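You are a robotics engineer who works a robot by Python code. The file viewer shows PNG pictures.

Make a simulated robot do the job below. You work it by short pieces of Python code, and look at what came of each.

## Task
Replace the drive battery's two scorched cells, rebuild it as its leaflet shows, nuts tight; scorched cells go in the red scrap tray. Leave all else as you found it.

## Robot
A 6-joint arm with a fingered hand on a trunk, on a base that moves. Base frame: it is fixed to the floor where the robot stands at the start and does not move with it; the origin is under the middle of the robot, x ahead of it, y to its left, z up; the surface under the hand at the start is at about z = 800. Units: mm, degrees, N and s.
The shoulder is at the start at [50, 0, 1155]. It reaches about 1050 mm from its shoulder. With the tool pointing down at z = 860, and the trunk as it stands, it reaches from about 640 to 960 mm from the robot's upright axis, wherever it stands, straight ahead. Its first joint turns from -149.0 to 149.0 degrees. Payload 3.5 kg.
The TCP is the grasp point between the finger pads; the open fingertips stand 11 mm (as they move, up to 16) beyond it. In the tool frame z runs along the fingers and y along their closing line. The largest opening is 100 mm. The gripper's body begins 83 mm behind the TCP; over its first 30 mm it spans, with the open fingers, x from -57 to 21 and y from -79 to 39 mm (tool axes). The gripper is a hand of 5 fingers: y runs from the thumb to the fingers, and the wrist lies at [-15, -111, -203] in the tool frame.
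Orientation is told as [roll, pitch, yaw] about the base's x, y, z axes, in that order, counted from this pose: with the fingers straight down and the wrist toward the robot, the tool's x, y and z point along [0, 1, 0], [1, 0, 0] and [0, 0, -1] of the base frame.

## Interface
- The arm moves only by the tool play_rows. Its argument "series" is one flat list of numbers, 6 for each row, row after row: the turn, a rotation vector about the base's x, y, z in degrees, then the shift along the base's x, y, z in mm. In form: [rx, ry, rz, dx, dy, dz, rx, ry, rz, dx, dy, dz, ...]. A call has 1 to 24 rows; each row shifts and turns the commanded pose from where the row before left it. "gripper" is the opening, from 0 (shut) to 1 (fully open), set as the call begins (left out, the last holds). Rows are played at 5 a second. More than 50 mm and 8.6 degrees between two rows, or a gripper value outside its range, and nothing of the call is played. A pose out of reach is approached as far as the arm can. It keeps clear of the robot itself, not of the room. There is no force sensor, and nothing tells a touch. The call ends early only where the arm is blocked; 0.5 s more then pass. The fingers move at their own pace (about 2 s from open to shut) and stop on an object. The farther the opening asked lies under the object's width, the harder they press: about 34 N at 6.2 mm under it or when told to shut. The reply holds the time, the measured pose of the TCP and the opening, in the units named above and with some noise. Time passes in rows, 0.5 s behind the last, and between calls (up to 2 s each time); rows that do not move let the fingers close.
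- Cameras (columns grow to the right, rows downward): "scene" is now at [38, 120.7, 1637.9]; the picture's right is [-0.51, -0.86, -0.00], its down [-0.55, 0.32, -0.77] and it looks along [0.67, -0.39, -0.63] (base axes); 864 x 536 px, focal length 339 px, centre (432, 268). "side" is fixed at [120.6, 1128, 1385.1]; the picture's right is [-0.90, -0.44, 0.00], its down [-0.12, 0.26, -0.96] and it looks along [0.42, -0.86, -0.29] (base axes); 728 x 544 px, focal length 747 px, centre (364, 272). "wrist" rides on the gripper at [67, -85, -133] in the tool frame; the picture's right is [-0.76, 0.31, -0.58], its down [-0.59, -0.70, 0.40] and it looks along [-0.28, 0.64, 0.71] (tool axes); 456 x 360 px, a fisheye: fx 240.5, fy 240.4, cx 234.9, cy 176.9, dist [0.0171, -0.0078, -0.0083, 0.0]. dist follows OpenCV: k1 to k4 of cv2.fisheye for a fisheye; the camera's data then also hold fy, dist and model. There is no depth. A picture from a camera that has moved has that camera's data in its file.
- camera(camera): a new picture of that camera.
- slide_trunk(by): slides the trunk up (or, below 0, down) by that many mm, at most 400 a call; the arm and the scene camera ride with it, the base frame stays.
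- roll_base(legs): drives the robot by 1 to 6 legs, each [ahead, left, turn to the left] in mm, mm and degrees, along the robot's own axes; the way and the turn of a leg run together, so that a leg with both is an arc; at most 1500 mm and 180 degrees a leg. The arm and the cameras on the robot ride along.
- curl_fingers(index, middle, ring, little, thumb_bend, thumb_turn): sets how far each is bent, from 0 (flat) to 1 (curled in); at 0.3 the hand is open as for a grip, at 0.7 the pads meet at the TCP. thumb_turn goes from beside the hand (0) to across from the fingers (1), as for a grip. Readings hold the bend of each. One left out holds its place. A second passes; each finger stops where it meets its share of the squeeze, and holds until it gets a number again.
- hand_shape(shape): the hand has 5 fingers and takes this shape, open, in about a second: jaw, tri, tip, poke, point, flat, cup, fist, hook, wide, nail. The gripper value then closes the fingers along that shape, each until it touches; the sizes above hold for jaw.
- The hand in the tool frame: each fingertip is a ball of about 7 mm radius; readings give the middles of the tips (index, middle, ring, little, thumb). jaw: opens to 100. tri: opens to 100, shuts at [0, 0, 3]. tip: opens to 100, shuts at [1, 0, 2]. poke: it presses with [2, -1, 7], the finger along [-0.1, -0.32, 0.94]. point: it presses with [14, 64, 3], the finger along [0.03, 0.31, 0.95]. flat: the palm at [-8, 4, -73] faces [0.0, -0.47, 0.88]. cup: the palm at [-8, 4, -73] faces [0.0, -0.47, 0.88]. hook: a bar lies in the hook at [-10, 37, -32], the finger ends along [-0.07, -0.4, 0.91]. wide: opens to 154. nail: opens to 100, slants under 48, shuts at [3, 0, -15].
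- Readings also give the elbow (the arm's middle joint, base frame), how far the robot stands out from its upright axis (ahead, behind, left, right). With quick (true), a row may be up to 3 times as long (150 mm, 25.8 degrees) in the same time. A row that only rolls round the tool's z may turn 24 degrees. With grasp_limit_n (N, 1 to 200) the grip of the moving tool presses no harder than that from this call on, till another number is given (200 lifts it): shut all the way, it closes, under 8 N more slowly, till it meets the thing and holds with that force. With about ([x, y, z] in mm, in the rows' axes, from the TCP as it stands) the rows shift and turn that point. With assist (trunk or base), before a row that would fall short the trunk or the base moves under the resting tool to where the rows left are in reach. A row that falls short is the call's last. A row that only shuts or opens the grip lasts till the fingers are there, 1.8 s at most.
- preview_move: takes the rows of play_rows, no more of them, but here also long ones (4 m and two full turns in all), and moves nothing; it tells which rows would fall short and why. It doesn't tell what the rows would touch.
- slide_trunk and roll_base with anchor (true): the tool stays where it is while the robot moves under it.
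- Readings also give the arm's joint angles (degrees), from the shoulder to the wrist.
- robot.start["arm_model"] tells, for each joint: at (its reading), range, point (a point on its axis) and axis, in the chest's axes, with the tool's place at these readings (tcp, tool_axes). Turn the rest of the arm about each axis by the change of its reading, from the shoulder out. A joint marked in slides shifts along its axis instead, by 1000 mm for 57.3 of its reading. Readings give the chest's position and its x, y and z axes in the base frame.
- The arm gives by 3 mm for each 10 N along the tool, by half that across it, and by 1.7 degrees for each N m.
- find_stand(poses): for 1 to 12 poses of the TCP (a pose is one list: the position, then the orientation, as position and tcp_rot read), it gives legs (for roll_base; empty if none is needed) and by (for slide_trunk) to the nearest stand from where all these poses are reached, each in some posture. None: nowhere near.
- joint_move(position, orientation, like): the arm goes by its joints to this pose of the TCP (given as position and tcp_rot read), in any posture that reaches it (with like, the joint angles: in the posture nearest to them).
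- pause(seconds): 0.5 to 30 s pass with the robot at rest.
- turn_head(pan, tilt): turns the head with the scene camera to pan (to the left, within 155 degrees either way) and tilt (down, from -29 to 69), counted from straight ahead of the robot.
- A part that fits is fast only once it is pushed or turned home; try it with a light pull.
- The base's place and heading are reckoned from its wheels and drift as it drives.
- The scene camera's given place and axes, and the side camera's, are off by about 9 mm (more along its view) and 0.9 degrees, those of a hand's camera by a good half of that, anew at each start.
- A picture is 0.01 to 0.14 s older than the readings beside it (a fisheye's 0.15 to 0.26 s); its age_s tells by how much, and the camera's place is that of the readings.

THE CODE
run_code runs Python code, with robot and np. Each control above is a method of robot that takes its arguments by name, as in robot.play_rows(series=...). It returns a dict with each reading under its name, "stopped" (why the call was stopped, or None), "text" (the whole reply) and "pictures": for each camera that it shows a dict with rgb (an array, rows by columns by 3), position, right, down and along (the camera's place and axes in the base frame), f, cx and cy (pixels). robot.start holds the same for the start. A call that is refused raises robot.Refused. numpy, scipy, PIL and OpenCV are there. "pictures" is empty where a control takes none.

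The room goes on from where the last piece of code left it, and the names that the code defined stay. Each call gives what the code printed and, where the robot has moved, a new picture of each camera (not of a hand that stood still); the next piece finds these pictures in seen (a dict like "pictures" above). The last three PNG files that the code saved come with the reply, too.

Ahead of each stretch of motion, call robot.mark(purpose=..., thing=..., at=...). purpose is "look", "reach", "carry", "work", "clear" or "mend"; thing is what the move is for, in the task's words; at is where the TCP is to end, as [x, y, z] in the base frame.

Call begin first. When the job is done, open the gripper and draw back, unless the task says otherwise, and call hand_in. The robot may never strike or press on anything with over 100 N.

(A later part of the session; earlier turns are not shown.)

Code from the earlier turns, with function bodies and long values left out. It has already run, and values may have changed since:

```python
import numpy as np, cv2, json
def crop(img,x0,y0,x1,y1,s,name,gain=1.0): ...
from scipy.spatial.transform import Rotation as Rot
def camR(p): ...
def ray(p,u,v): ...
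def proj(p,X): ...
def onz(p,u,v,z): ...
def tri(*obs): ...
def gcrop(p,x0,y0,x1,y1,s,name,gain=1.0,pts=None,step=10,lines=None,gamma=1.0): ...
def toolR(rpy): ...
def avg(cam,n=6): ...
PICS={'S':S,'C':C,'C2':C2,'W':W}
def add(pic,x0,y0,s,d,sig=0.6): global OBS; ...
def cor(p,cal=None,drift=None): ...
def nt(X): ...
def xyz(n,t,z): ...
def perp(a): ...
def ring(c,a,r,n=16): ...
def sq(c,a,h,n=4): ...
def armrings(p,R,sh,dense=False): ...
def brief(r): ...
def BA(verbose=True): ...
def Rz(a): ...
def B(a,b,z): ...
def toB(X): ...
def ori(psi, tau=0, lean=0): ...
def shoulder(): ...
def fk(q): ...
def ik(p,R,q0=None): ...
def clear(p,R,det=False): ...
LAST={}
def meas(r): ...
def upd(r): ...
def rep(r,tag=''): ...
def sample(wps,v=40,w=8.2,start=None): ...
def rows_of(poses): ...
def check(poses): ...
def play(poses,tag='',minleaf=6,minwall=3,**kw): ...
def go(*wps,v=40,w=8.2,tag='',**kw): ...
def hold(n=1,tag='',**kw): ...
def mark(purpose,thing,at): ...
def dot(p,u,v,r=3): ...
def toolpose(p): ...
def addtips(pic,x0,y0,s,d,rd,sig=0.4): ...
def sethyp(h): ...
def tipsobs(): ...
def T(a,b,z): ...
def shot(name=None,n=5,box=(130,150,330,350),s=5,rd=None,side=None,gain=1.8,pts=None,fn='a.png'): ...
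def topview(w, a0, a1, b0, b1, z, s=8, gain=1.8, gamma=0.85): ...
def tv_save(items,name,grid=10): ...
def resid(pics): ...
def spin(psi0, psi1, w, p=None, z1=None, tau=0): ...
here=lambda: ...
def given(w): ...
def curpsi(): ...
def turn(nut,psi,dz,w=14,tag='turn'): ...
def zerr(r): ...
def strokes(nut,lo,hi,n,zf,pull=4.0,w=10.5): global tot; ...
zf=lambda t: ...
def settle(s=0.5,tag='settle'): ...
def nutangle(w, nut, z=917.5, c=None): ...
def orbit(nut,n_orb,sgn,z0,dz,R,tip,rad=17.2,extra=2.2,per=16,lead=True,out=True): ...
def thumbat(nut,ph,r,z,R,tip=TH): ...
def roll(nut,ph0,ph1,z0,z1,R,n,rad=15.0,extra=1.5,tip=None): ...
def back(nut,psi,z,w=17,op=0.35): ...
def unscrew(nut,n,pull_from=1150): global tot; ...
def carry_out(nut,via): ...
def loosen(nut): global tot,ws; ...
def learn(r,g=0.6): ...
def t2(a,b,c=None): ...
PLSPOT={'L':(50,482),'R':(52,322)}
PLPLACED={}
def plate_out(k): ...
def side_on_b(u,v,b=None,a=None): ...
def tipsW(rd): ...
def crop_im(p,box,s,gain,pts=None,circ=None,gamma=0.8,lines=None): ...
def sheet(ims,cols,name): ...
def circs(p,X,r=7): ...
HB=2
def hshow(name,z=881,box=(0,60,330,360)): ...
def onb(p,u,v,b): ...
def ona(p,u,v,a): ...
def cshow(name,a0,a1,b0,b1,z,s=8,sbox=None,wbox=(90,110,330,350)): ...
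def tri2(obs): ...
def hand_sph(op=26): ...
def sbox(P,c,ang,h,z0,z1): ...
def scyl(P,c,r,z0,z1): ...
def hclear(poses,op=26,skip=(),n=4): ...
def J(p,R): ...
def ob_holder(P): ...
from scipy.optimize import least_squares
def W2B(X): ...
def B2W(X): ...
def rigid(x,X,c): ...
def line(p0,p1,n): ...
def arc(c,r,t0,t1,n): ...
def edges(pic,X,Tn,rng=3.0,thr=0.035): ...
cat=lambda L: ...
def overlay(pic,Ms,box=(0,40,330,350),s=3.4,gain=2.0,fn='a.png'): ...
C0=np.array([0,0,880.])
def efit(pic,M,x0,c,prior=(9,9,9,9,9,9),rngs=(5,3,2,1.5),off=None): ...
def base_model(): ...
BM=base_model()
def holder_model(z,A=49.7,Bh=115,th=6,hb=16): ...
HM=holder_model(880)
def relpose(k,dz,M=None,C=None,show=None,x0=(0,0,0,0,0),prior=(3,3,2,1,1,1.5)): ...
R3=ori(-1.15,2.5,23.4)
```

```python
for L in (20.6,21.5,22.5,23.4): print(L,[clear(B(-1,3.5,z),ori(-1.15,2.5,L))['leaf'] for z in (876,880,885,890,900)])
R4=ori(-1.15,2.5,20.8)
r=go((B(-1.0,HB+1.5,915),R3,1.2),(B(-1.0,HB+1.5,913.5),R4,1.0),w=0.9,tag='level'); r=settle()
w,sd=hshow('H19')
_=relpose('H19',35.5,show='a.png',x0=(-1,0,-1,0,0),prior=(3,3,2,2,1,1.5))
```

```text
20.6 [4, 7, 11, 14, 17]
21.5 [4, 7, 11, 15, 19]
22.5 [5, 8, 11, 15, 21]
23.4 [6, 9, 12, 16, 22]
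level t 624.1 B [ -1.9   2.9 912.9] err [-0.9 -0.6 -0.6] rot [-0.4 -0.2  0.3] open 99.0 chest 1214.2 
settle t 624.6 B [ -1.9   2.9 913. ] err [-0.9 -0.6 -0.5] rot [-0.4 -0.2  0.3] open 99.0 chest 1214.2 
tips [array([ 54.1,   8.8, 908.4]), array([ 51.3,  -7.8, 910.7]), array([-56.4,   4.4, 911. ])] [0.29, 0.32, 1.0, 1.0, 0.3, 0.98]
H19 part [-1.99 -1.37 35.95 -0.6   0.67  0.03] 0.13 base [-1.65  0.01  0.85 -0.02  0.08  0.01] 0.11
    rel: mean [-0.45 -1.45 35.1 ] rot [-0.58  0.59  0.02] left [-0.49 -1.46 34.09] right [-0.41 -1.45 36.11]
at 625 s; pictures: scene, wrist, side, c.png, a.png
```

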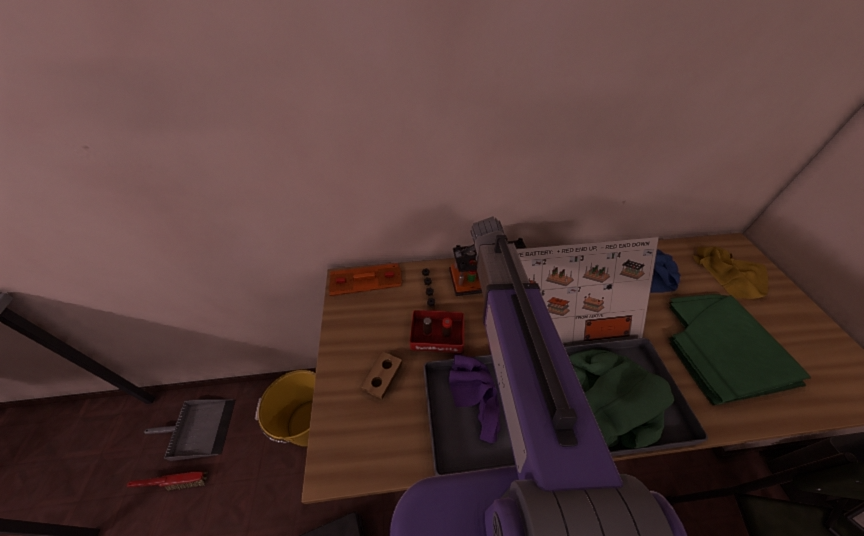

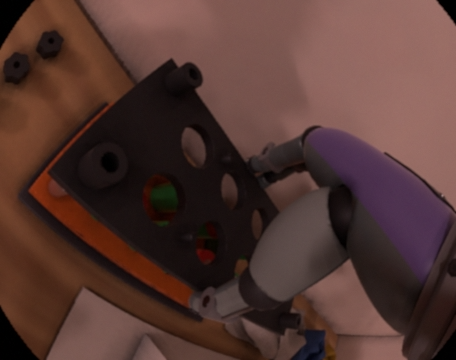

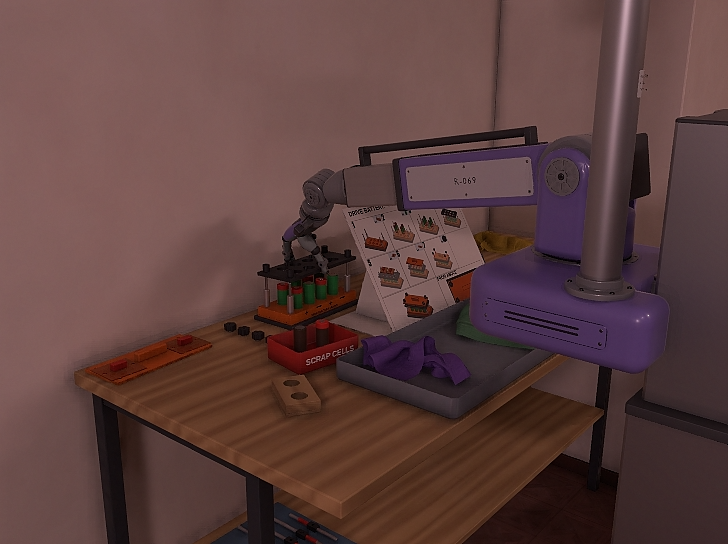

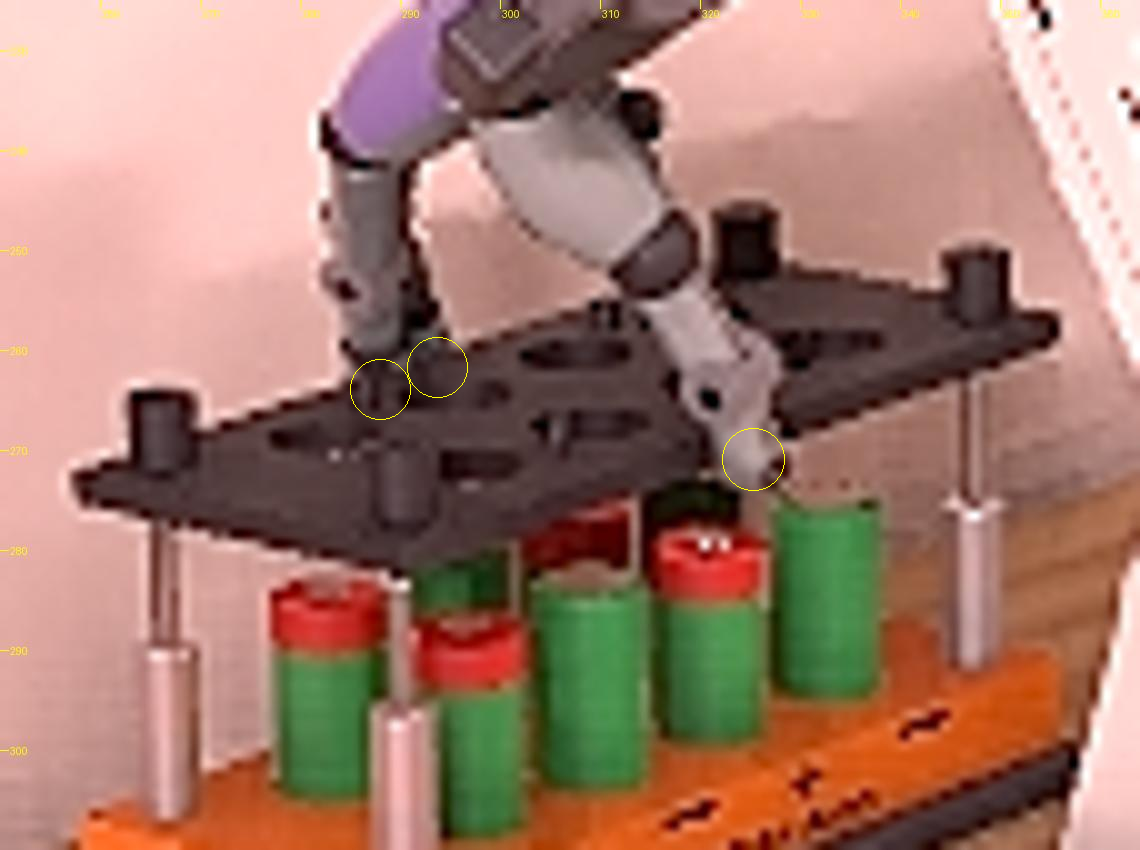

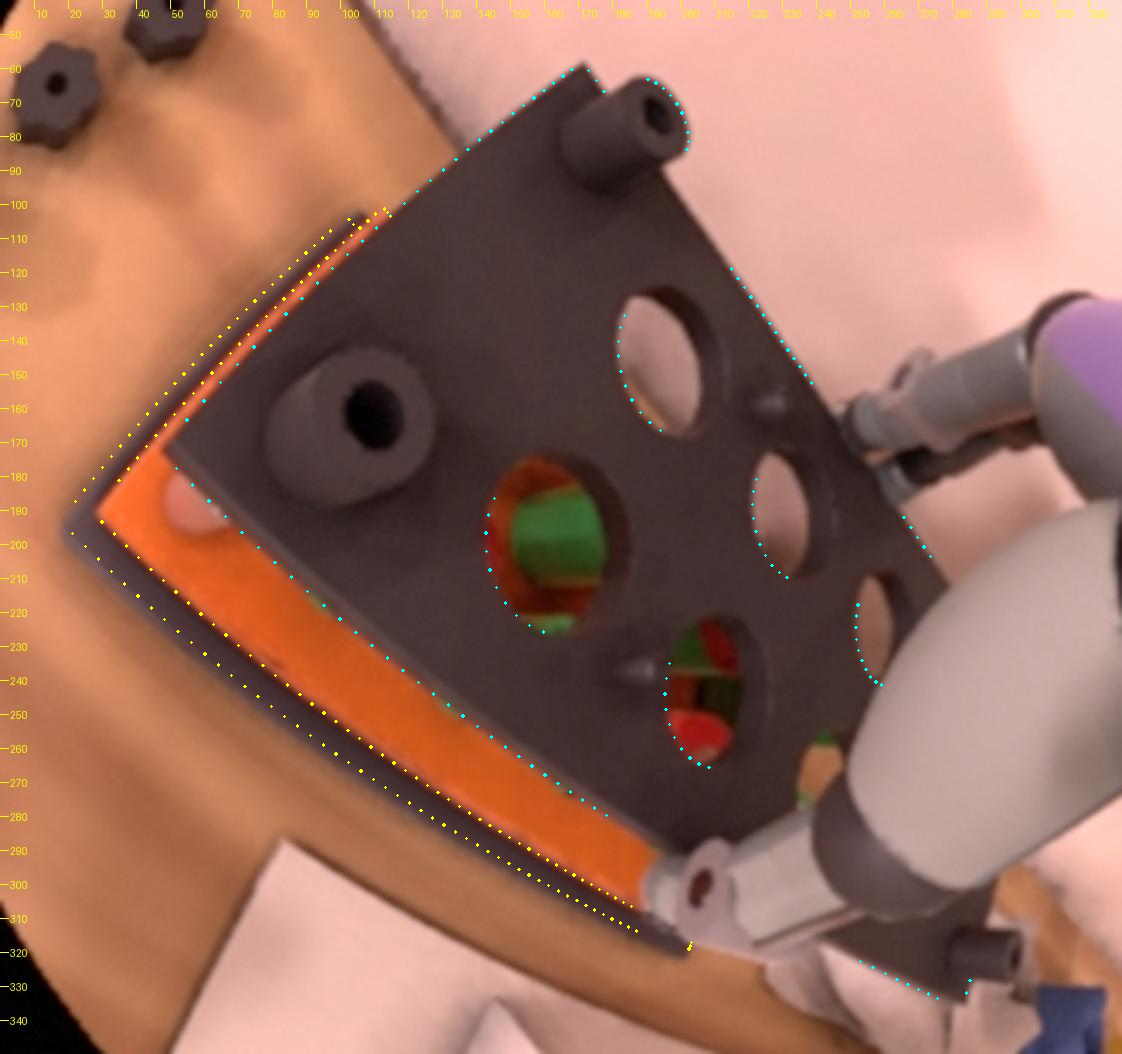

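```python
R4=ori(-1.15,2.3,20.4)
r=go((B(-0.8,HB+1.5,887),R4),v=3.2,tag='slide'); r=settle()
w,sd=hshow('H20')
_=relpose('H20',8.5,show='a.png',x0=(-1,0,-0.5,0,0),prior=(3,3,2,2,1,1.5))
crop_im(sd,(310,170,400,250),12,2.0).save('b.png')
```

```text
slide t 626.8 B [ -1.1   3.3 886.4] err [-0.3 -0.2 -0.6] rot [-0.3 -0.1  0.2] open 99.3 chest 1214.2 
settle t 627.3 B [ -1.1   3.3 886.4] err [-0.3 -0.2 -0.6] rot [-0.3 -0.1  0.2] open 99.3 chest 1214.2 
tips [array([ 54.9,   9.2, 882. ]), array([ 53.1,  -6.7, 884.2]), array([-54.9,   3.8, 884.5])] [0.29, 0.32, 1.0, 1.0, 0.3, 0.98]
H20 part [-1.29 -1.34  9.79 -3.14  1.32 -0.07] 0.12 base [-0.75 -0.14  0.99 -0.03  0.09  0.02] 0.17
    rel: mean [-0.69 -1.53  8.81] rot [-3.11  1.23 -0.08] left [-0.6  -1.68  3.39] right [-0.78 -1.39 14.24]
at 627 s; pictures: scene, wrist, side, c.png, a.png, b.png
```

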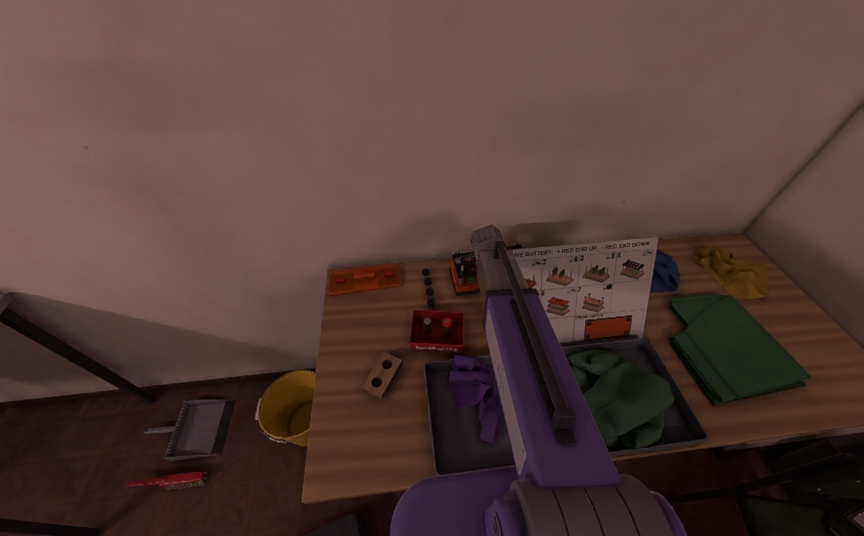

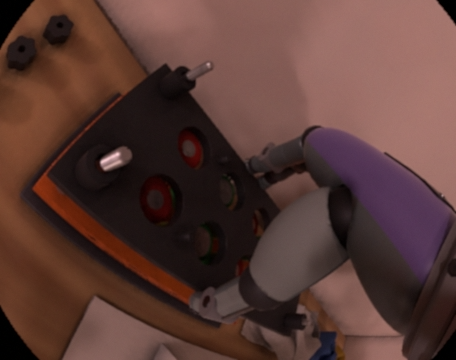

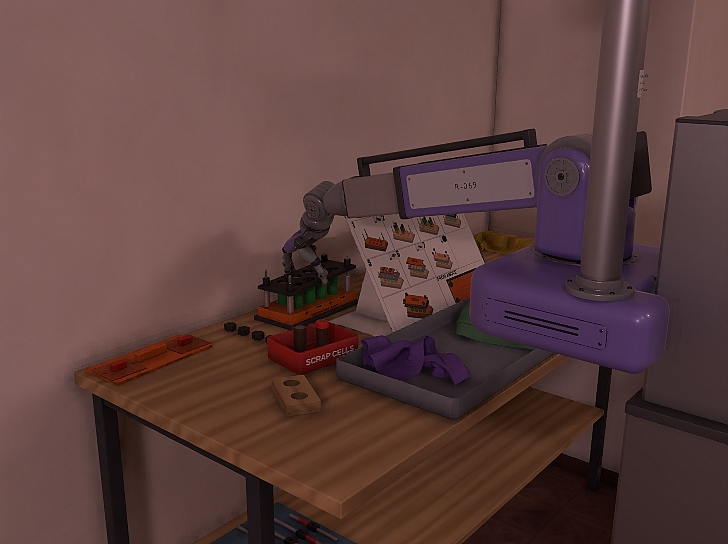

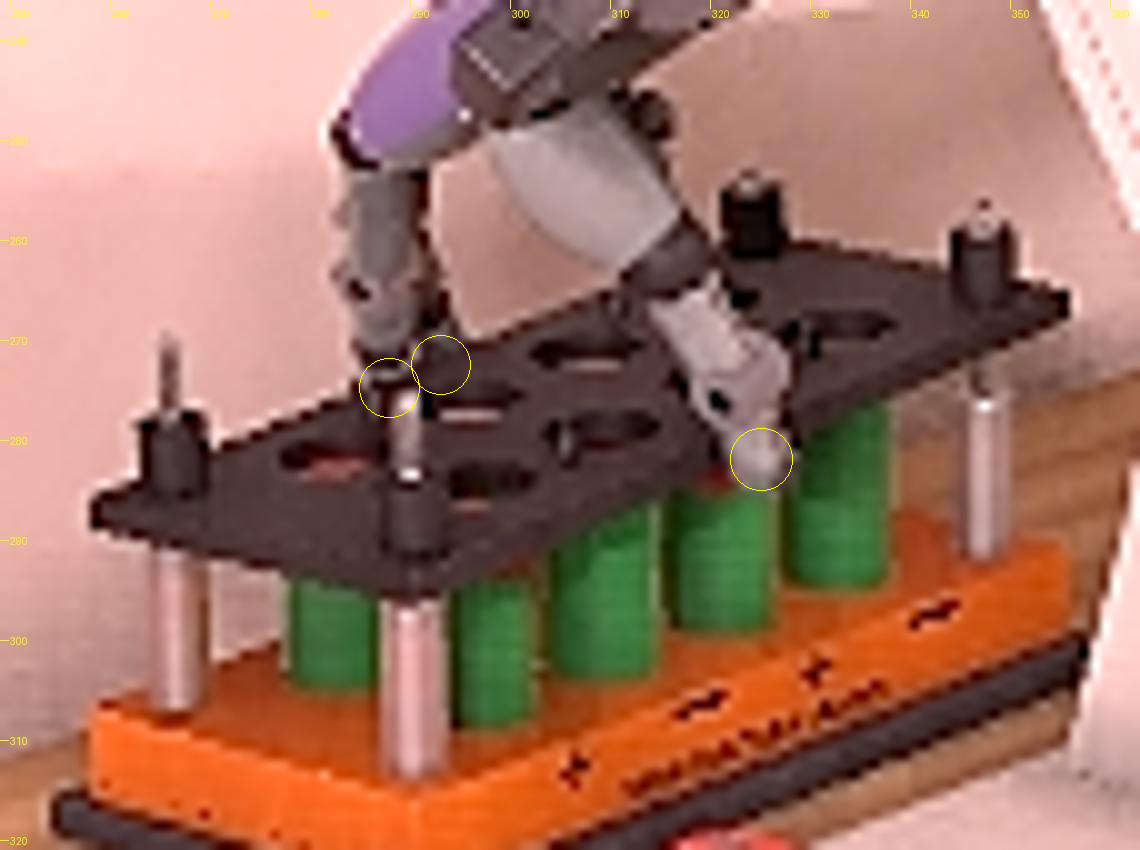

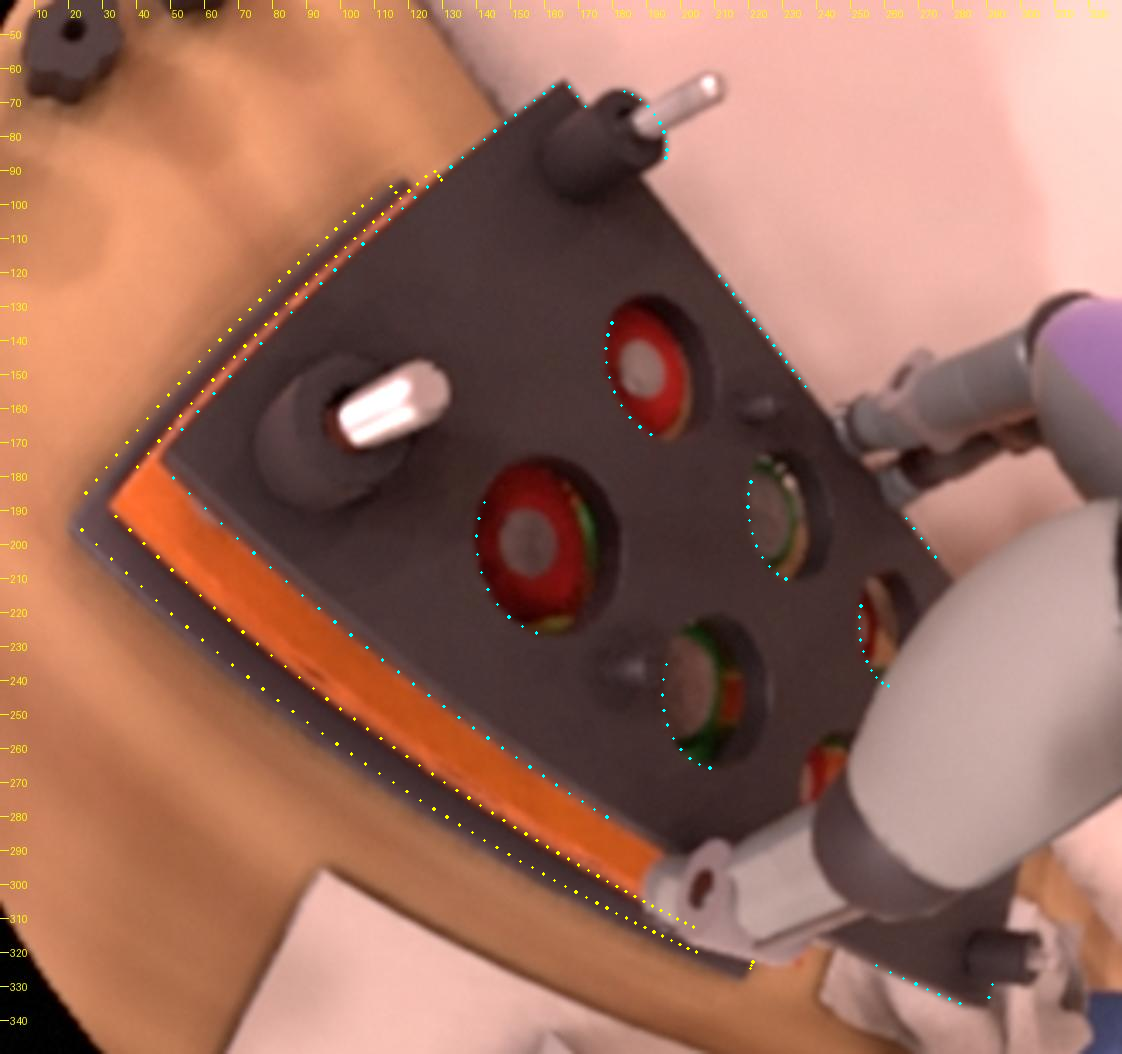

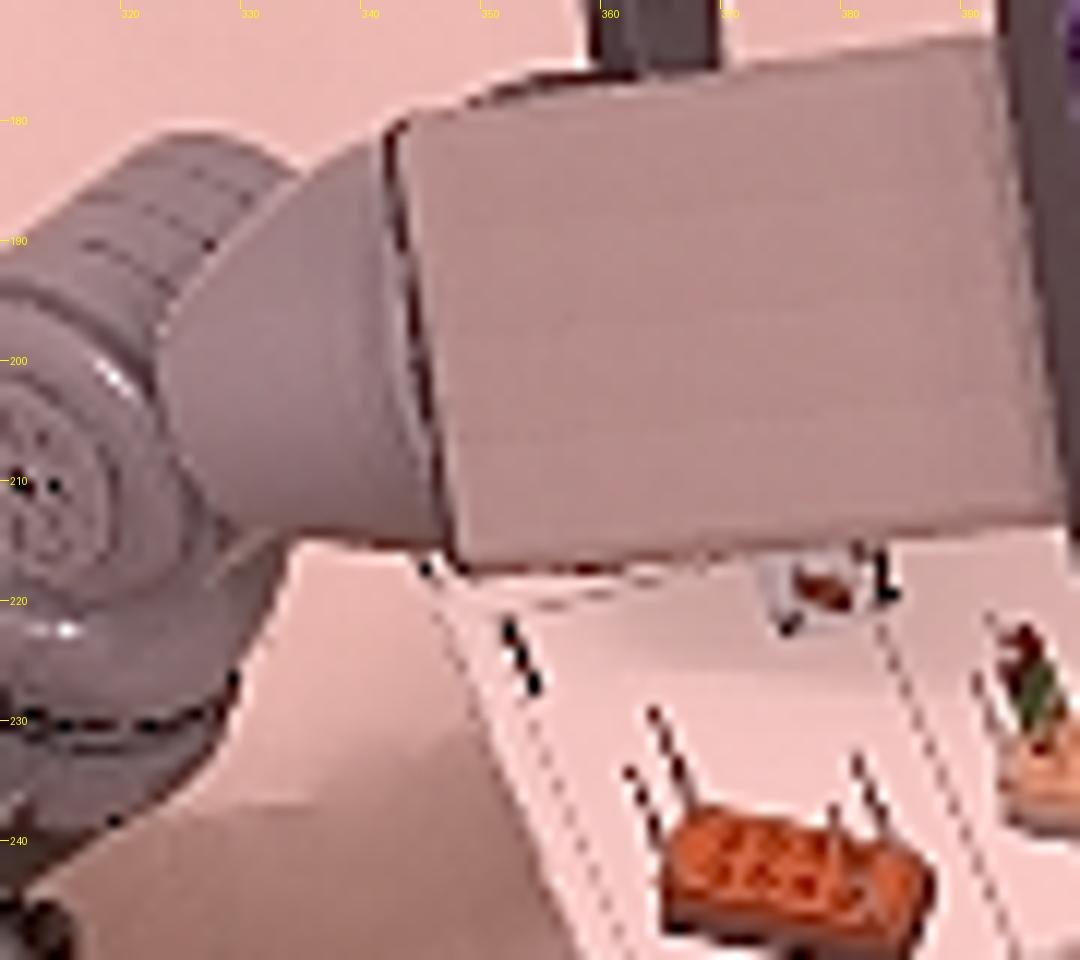

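```python
ps=sample([(B(-0.7,HB+1.8,879.3),R4)],v=1.8); print(check(ps))
r=play(ps,'seat',minleaf=5); r=settle()
w,sd=hshow('H21')
_=relpose('H21',1.5,show='a.png',x0=(-1,0,-0.5,0,0),prior=(3,3,2,2,1,1.5))
```

```text
{'n': 6, 'leaf': 6, 'wall': 71, 'table': 102, 'ext': (7.2, 7.3), 'q4': 21, 'q5': (-42, -42), 'q6': 0}
seat t 628.9 B [ -1.9   3.6 879.9] err [-1.2 -0.2  0.6] rot [-0.3 -0.2  0.2] open 99.3 chest 1214.2 
settle t 629.4 B [ -1.9   3.5 879.9] err [-1.2 -0.3  0.6] rot [-0.3 -0.2  0.2] open 99.3 chest 1214.2 
tips [array([ 54.4,   8.8, 875.2]), array([ 52.4,  -6.4, 877.8]), array([-55.7,   4.1, 877.9])] [0.29, 0.32, 1.0, 1.0, 0.3, 0.98]
H21 part [-1.96 -1.24  2.5  -0.47  1.07 -0.03] 0.15 base [-1.35 -1.96  0.95  0.21  0.11  0.03] 0.28
    rel: mean [-0.72  0.65  1.55] rot [-0.68  0.96 -0.06] left [-0.61  0.65  0.36] right [-0.82  0.66  2.74]
at 629 s; pictures: scene, wrist, side, c.png, a.png
```

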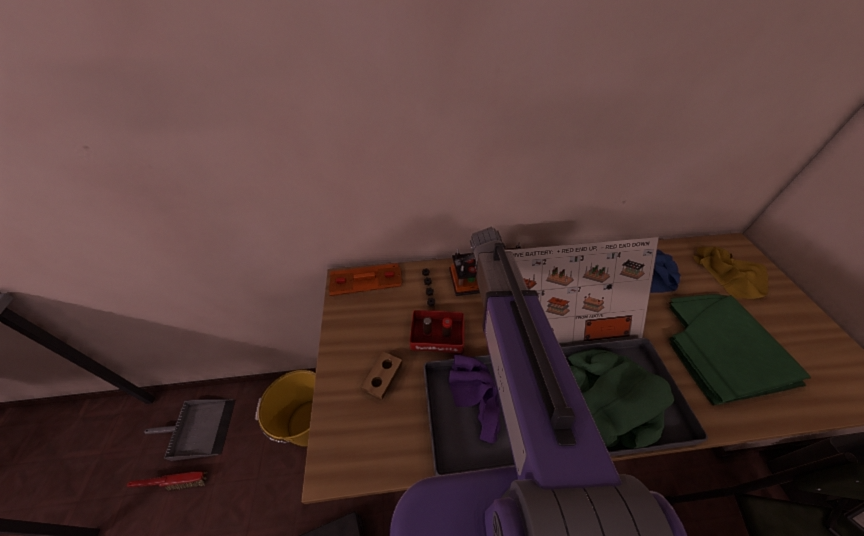

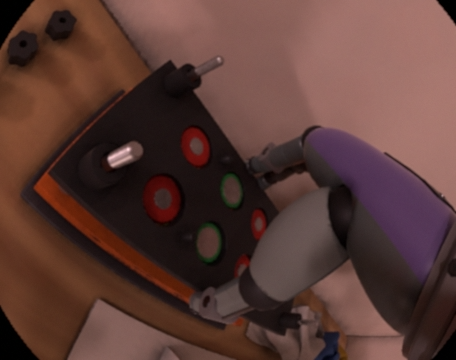

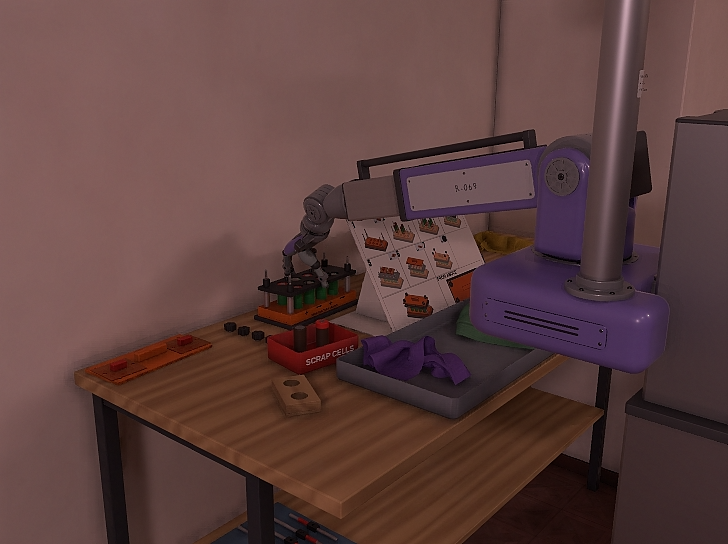

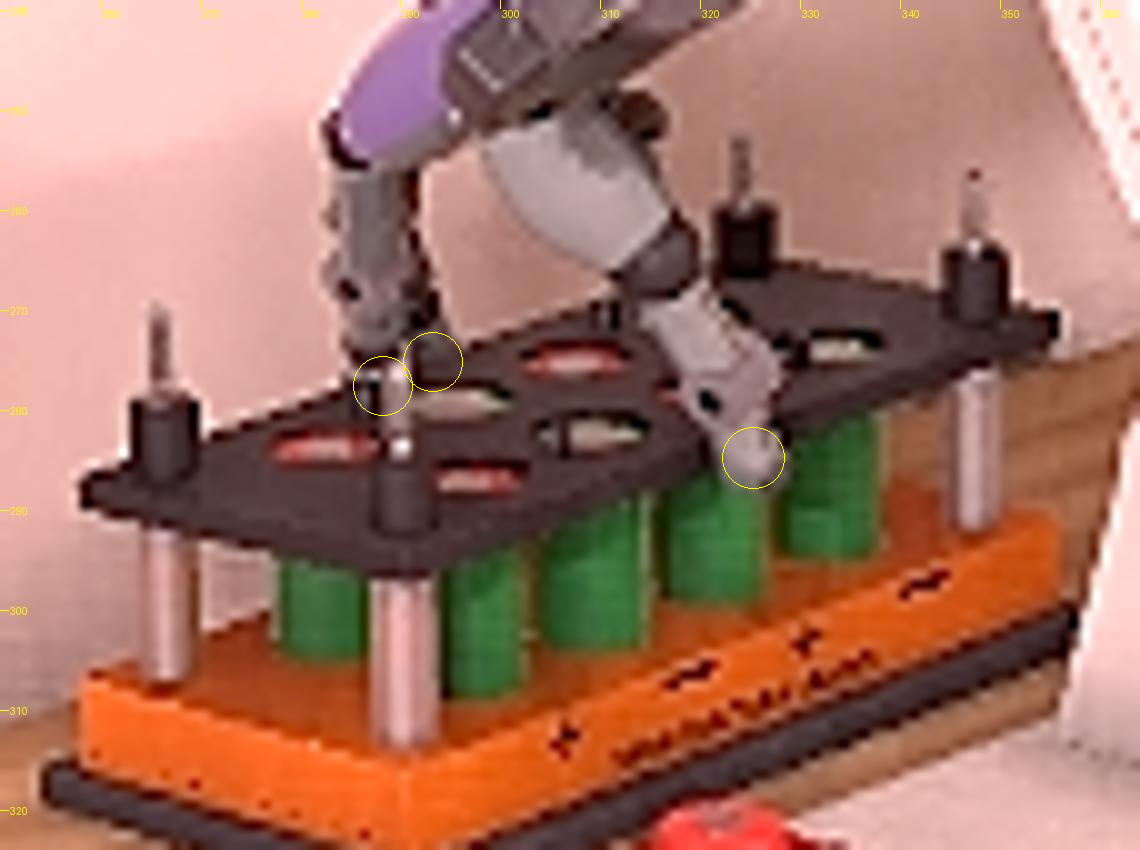

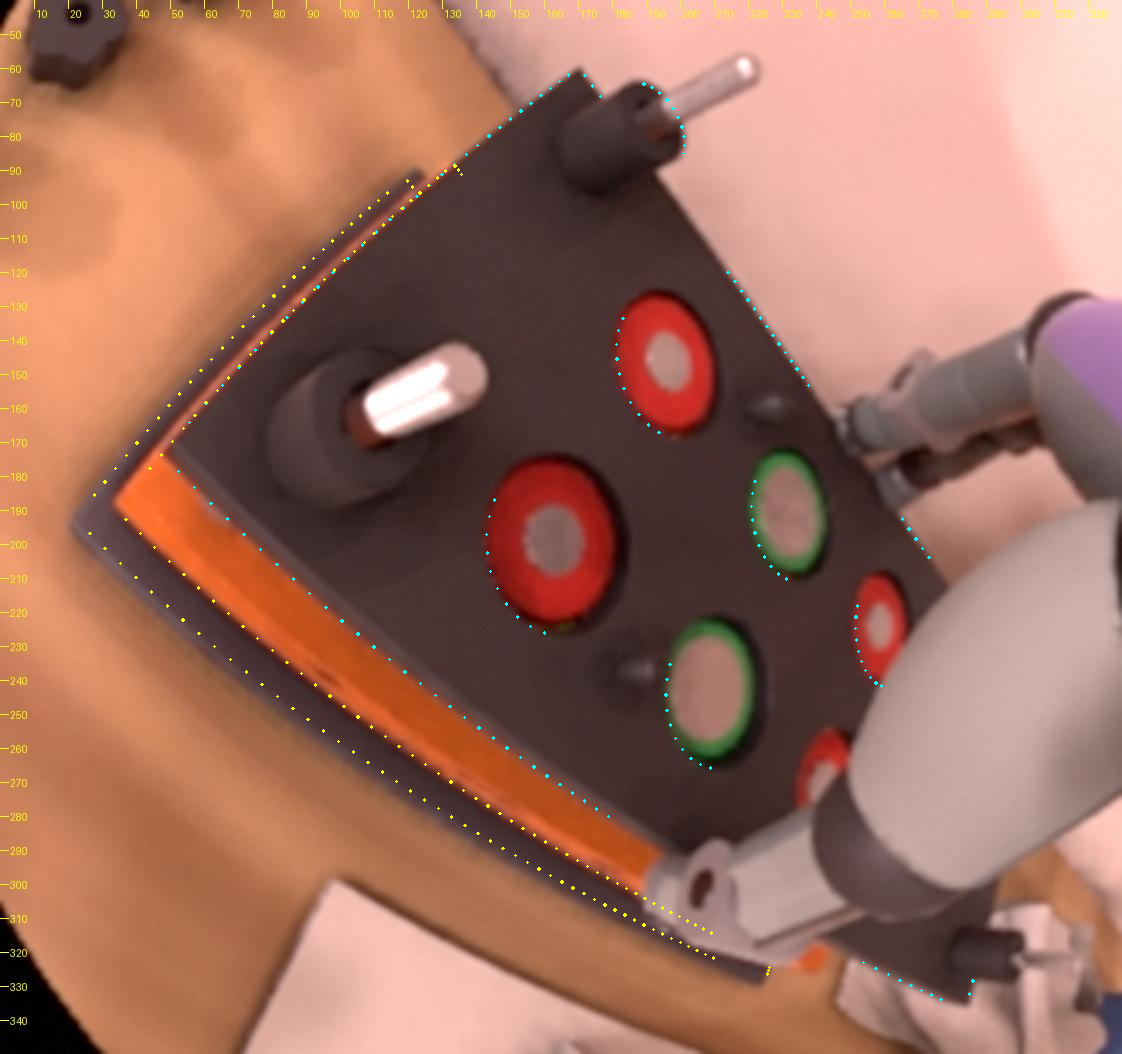

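```python
import inspect
print(LAST['fingertips'], LAST['opening']); print([toB(t).round(1) for t in tipsW(LAST)])
mark('clear','cell holder',B(-0.7,3.8,940))
r=robot.curl_fingers(index=.23,middle=.23,thumb_bend=.15); rep(r,'rel')
print([toB(t).round(1) for t in tipsW(r)]); print(r['text'])
w=shot('HR1',box=(0,0,456,360),s=2.4)
sd=avg('side',6); PICS['SDHR1']=sd
print(PICS['SDH3'].keys())
c=proj(cor(sd),np.array([B(0,0,870)]))[0]; print(c)
box=(int(c[0]-60),int(c[1]-50),int(c[0]+60),int(c[1]+50))
sheet([crop_im(PICS['SDH3'],box,6,2.0),crop_im(sd,box,6,2.0)],2,'b.png')
```

```text
[[7.6, 56.2, 0.2], [-7.6, 54.6, 3.2], [-22.9, -19.4, -54.8], [-31.5, -17.1, -63.6], [0.3, -53.7, 3.9]] 99.3
[array([ 54.4,   8.8, 875.2]), array([ 52.4,  -6.4, 877.8]), array([-19.4,   2. , 939.9]), array([-16.9,  -3. , 951.1]), array([-55.7,   4.1, 877.9])]
rel t 630.3 B [ -2.2   3.5 880.4] err [-1.5 -0.3  1.1] rot [-0.2 -0.1  0.1] open 113.5 chest 1214.2 
[array([ 64. ,  10.4, 879.5]), array([ 67.3,  -8.5, 880.6]), array([-19.6,   1.9, 940.4]), array([-17. ,  -3.2, 951.6]), array([-64.5,   1.5, 882.8])]
time_s: 630.3
position: [964.4, -285.9, 880.4]
tcp_rot: [-20.6, 2.0, -13.0]
opening: 113.5
shape: fingers
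bend: [0.22, 0.23, 1.0, 1.0, 0.17, 0.99]
fingertips: [[8.0, 65.9, -4.5], [-10.0, 69.8, 0.9], [-22.9, -19.4, -54.8], [-31.5, -17.1, -63.6], [-3.8, -62.3, 1.2]]
joint angles: [3.8, 77.0, 0.0, 7.2, -21.4, -41.2, 0.2]
elbow: [782.2, -175.9, 1104.5]
trunk travel left (down, up): [-710.0, 0.0]
robot x, y, heading: [261.7, -21.0, -12.7]
stands out: [823.0, 339.0, 310.0, 310.0]
chest position: [263.0, -21.2, 1214.2]
chest axes: [[0.9732, -0.2302, -0.0009], [0.2302, 0.9732, -0.0006], [0.001, 0.0003, 1.0]]
head pan, tilt: [-6.0, 48.0]
dict_keys(['position', 'right', 'down', 'along', 'f', 'cx', 'cy', 'age_s', 'rgb', 'cam', 'stance'])
[308.17 283.12]
at 630 s; pictures: scene, wrist, side, a.png, b.png
```

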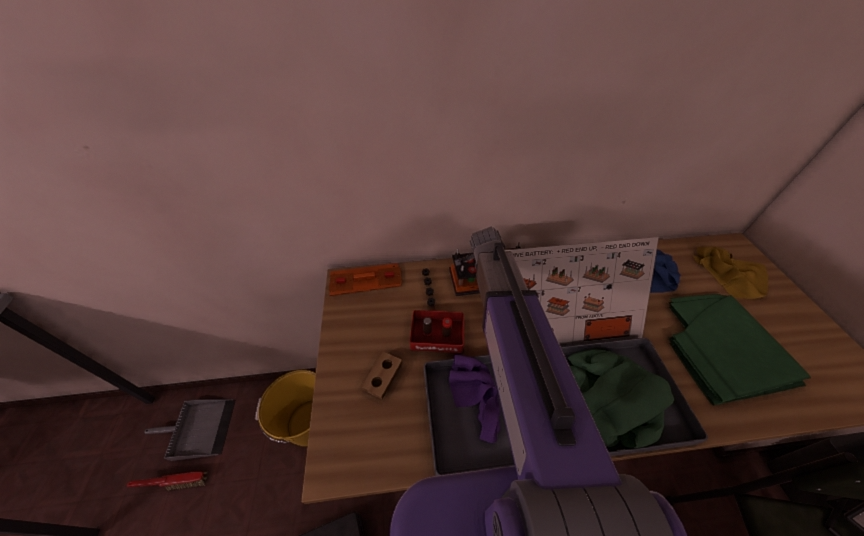

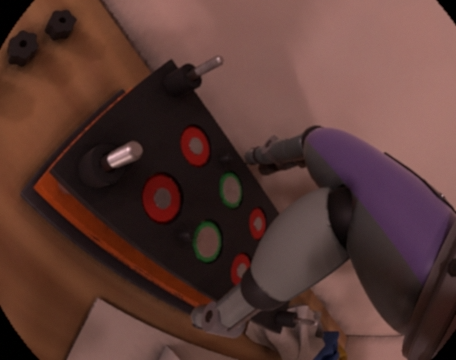

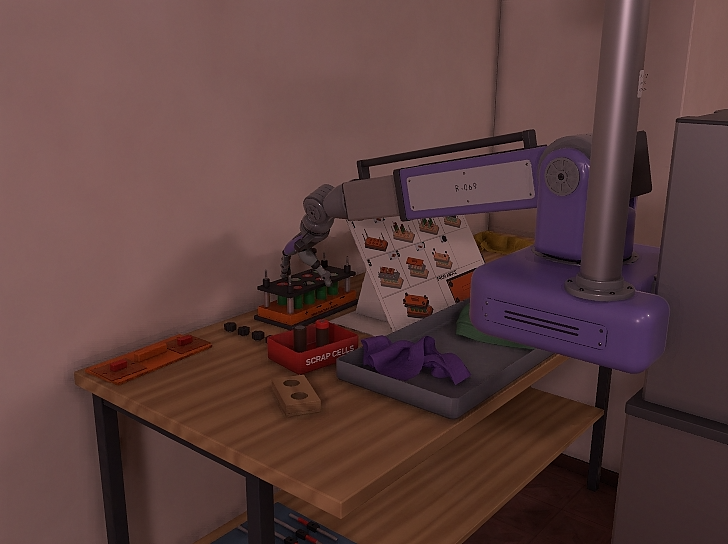

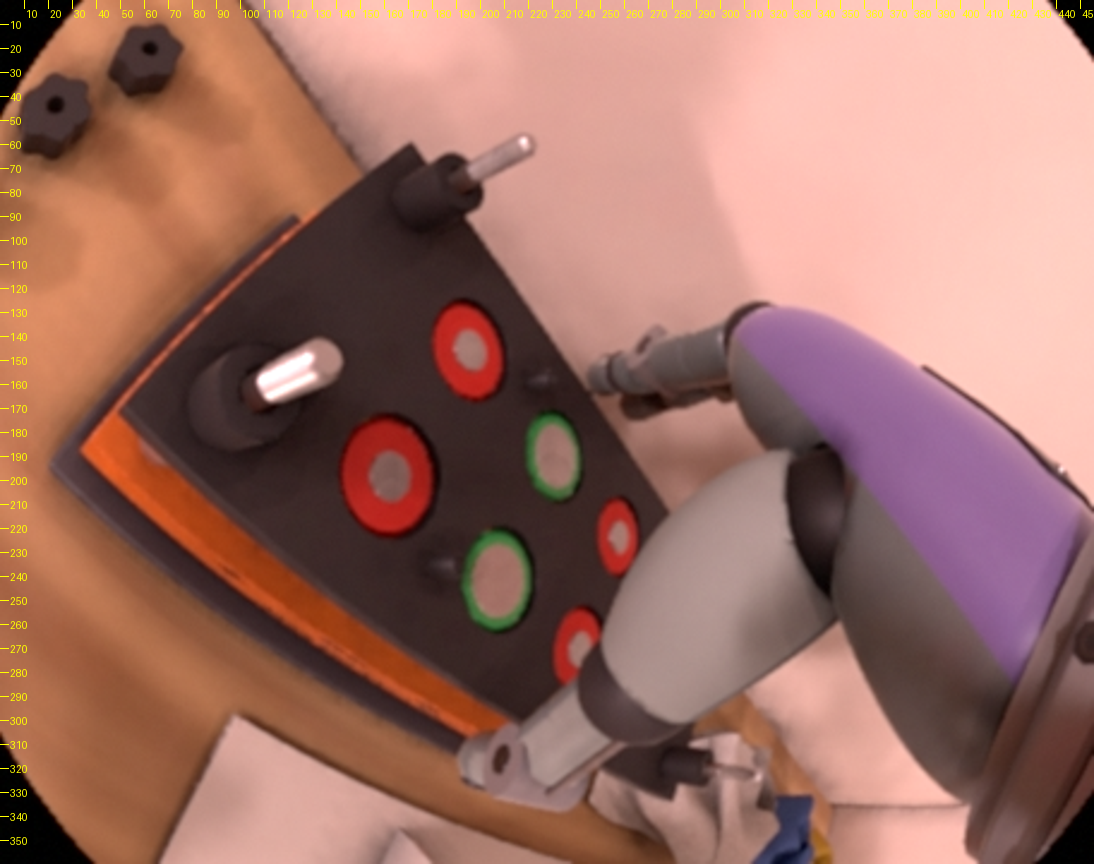

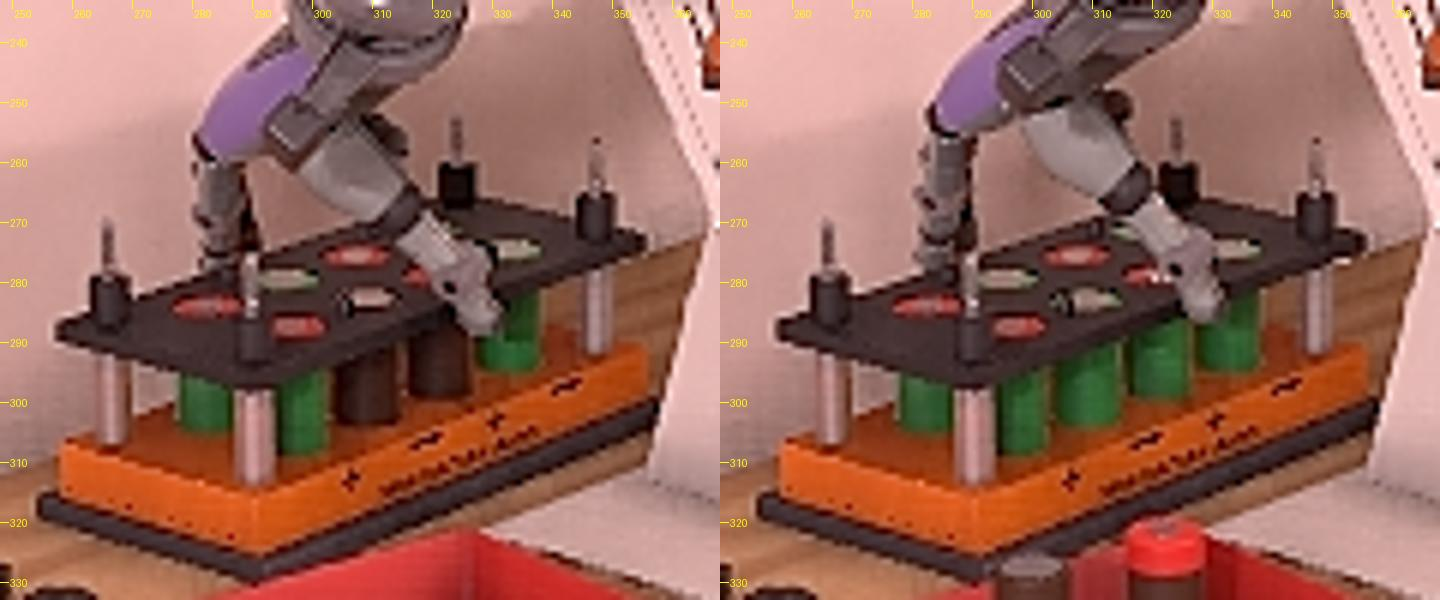

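```python
print(list(PICS.keys())); print(PLSPOT,PLPLACED)
sd=PICS['SDHR1']
sheet([crop_im(sd,(345,205,490,335),7,2.0)],1,'a.png')
sc=avg('scene',6); PICS['SCHR1']=sc
sheet([crop_im(sc,(500,230,665,350),7,1.8)],1,'b.png')
sheet([crop_im(PICS[k],(100,100,380,340),2.6,1.8) for k in ['PL0','PR0','PLpL','PLpR']],2,'c.png')
```

```text
['S', 'C', 'C2', 'W', 'W1', 'C3', 'S1', 'W2', 'W3', 'S3', 'W4', 'W5', 'W6', 'W7', 'W8', 'W9', 'W10', 'W11', 'W12', 'W13', 'W14', 'W15', 'W16', 'W17', 'W18', 'W19', 'W20', 'W21', 'W22', 'W23', 'W24', 'PFL', 'W25', 'W26', 'W27', 'PBR', 'W28', 'W29', 'W30', 'PFR', 'W31', 'LID0', 'LID1', 'LID2', 'LID3', 'LID4', 'W32', 'W33', 'PL0', 'PL1', 'PLpL', 'W34', 'PR0', 'PR1', 'PLpR', 'W35', 'W36', 'SC36', 'SD36', 'W37', 'SD37', 'H0', 'SDH0', 'H1', 'SDH1', 'H2', 'SDH2', 'H3', 'SDH3', 'H4', 'SDH4', 'H5', 'SDH5', 'H6', 'SDH6', 'H7', 'SDH7', 'SC37', 'SD38', 'H8', 'SDH8', 'H9', 'SDH9', 'H10', 'SDH10', 'T0', 'SDT0', 'SC38', 'K0', 'SDK0', 'K1', 'SDK1', 'K2', 'SDK2', 'K3', 'SDK3', 'K4', 'SDK4', 'K5', 'SDK5', 'K6', 'SDK6', 'SC39', 'SD39', 'K7', 'SDK7', 'K8', 'K9', 'SDK9', 'K10', 'SDK10', 'K11', 'SDK11', 'K12', 'SDK12', 'K13', 'K14', 'K15', 'SDK15', 'K16', 'SDK16', 'K17', 'SDK17', 'K18', 'K19', 'SDK19', 'K20', 'K21', 'K22', 'SDK22', 'K23', 'SDK23', 'K24', 'K25', 'SDK25', 'H11', 'SDH11', 'H12', 'SDH12', 'H13', 'H14', 'SDH14', 'H15', 'SDH15', 'H16', 'SDH16', 'H17', 'SDH17', 'H18', 'SDH18', 'H19', 'SDH19', 'H20', 'SDH20', 'H21', 'SDH21', 'HR1', 'SDHR1']
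{'L': (50, 482), 'R': (52, 322)} {'L': {'stopped': None, 'text': "time_s: 457.0\nposition: [1107.1, 174.4, 819.9]\ntcp_rot: [-0.1, -0.1, -11.4]\nopening: 26.3\nshape: tri\nbend: [0.58, 0.6, 0.98, 1.0, 0.57, 1.0]\nfingertips: [[8.7, 20.1, 4.2], [-8.7, 20.3, 2.8], [-23.4, -18.8, -48.1], [-33.0, -17.6, -55.4], [0.0, -24.2, 2.7]]\njoint angles: [-30.6, 75.1, 0.0, 15.0, -24.5, -44.2, 41.6]\nelbow: [901.7, 151.2, 1051.7]\njoints allow a turn about the tool's z of: [50.0, -90.0]\ntrunk travel left (down, up): [-710.0, 0.0]\nrobot x, y, heading: [261.7, -21.0, -12.7]\nstands out: [835.0, 339.0, 466.0, 310.0]\nchest position: [262.6, -19.9, 1214.7]\nchest axes: [[0.9732, -0.2301, -0.0009], [0.2301, 0.9732, -0.0015], [0.0012, 0.0013, 1.0]]\nhead pan, tilt: [-6.0, 48.0]", 'time_s': 457.0, 'position': [1107.1, 174.4, 819.9], 'tcp_rot': [-0.1, -0.1, -11.4], 'opening': 26.3, 'shape': 'tri', 'bend': [0.58, 0.6, 0.98, 1.0, 0.57, 1.0], 'fingertips': [[8.7, 20.1, 4.2], [-8.7, 20.3, 2.8], [-23.4, -18.8, -48.1], [-33.0, -17.6, -55.4], [0.0, -24.2, 2.7]], 'joint angles': [-30.6, 75.1, 0.0, 15.0, -24.5, -44.2, 41.6], 'elbow': [901.7, 151.2, 1051.7], "joints allow a turn about the tool's z of": [50.0, -90.0], 'trunk travel left (down, up)': [-710.0, 0.0], 'robot x, y, heading': [261.7, -21.0, -12.7], 'stands out': [835.0, 339.0, 466.0, 310.0], 'chest position': [262.6, -19.9, 1214.7], 'chest axes': [[0.9732, -0.2301, -0.0009], [0.2301, 0.9732, -0.0015], [0.0012, 0.0013, 1.0]], 'head pan, tilt': [-6.0, 48.0], 'pictures': {}}, 'R': {'stopped': None, 'text': "time_s: 473.5\nposition: [1079.0, 17.6, 820.8]\ntcp_rot: [-0.1, 0.0, -11.2]\nopening: 25.9\nshape: tri\nbend: [0.6, 0.59, 0.98, 1.0, 0.6, 1.0]\nfingertips: [[8.1, 19.7, 3.7], [-8.9, 21.1, 3.6], [-22.6, -18.4, -46.9], [-32.5, -16.3, -55.2], [-0.8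, -21.8, 3.1]]\njoint angles: [-18.3, 73.9, 0.0, 11.7, -15.5, -39.1, 25.2]\nelbow: [872.9, 15.2, 1050.0]\njoints allow a turn about the tool's z of: [90.0, -100.0]\ntrunk travel left (down, up): [-710.0, 0.0]\nrobot x, y, heading: [261.7, -21.0, -12.7]\nstands out: [843.0, 339.0, 310.0, 310.0]\nchest position: [262.8, -21.3, 1214.3]\nchest axes: [[0.9732, -0.2302, -0.0009], [0.2302, 0.9732, -0.0012], [0.0012, 0.0009, 1.0]]\nhead pan, tilt: [-6.0, 48.0]", 'time_s': 473.5, 'position': [1079.0, 17.6, 820.8], 'tcp_rot': [-0.1, 0.0, -11.2], 'opening': 25.9, 'shape': 'tri', 'bend': [0.6, 0.59, 0.98, 1.0, 0.6, 1.0], 'fingertips': [[8.1, 19.7, 3.7], [-8.9, 21.1, 3.6], [-22.6, -18.4, -46.9], [-32.5, -16.3, -55.2], [-0.8, -21.8, 3.1]], 'joint angles': [-18.3, 73.9, 0.0, 11.7, -15.5, -39.1, 25.2], 'elbow': [872.9, 15.2, 1050.0], "joints allow a turn about the tool's z of": [90.0, -100.0], 'trunk travel left (down, up)': [-710.0, 0.0], 'robot x, y, heading': [261.7, -21.0, -12.7], 'stands out': [843.0, 339.0, 310.0, 310.0], 'chest position': [262.8, -21.3, 1214.3], 'chest axes': [[0.9732, -0.2302, -0.0009], [0.2302, 0.9732, -0.0012], [0.0012, 0.0009, 1.0]], 'head pan, tilt': [-6.0, 48.0], 'pictures': {}}}
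at 630 s; pictures: a.png, b.png, c.png
```

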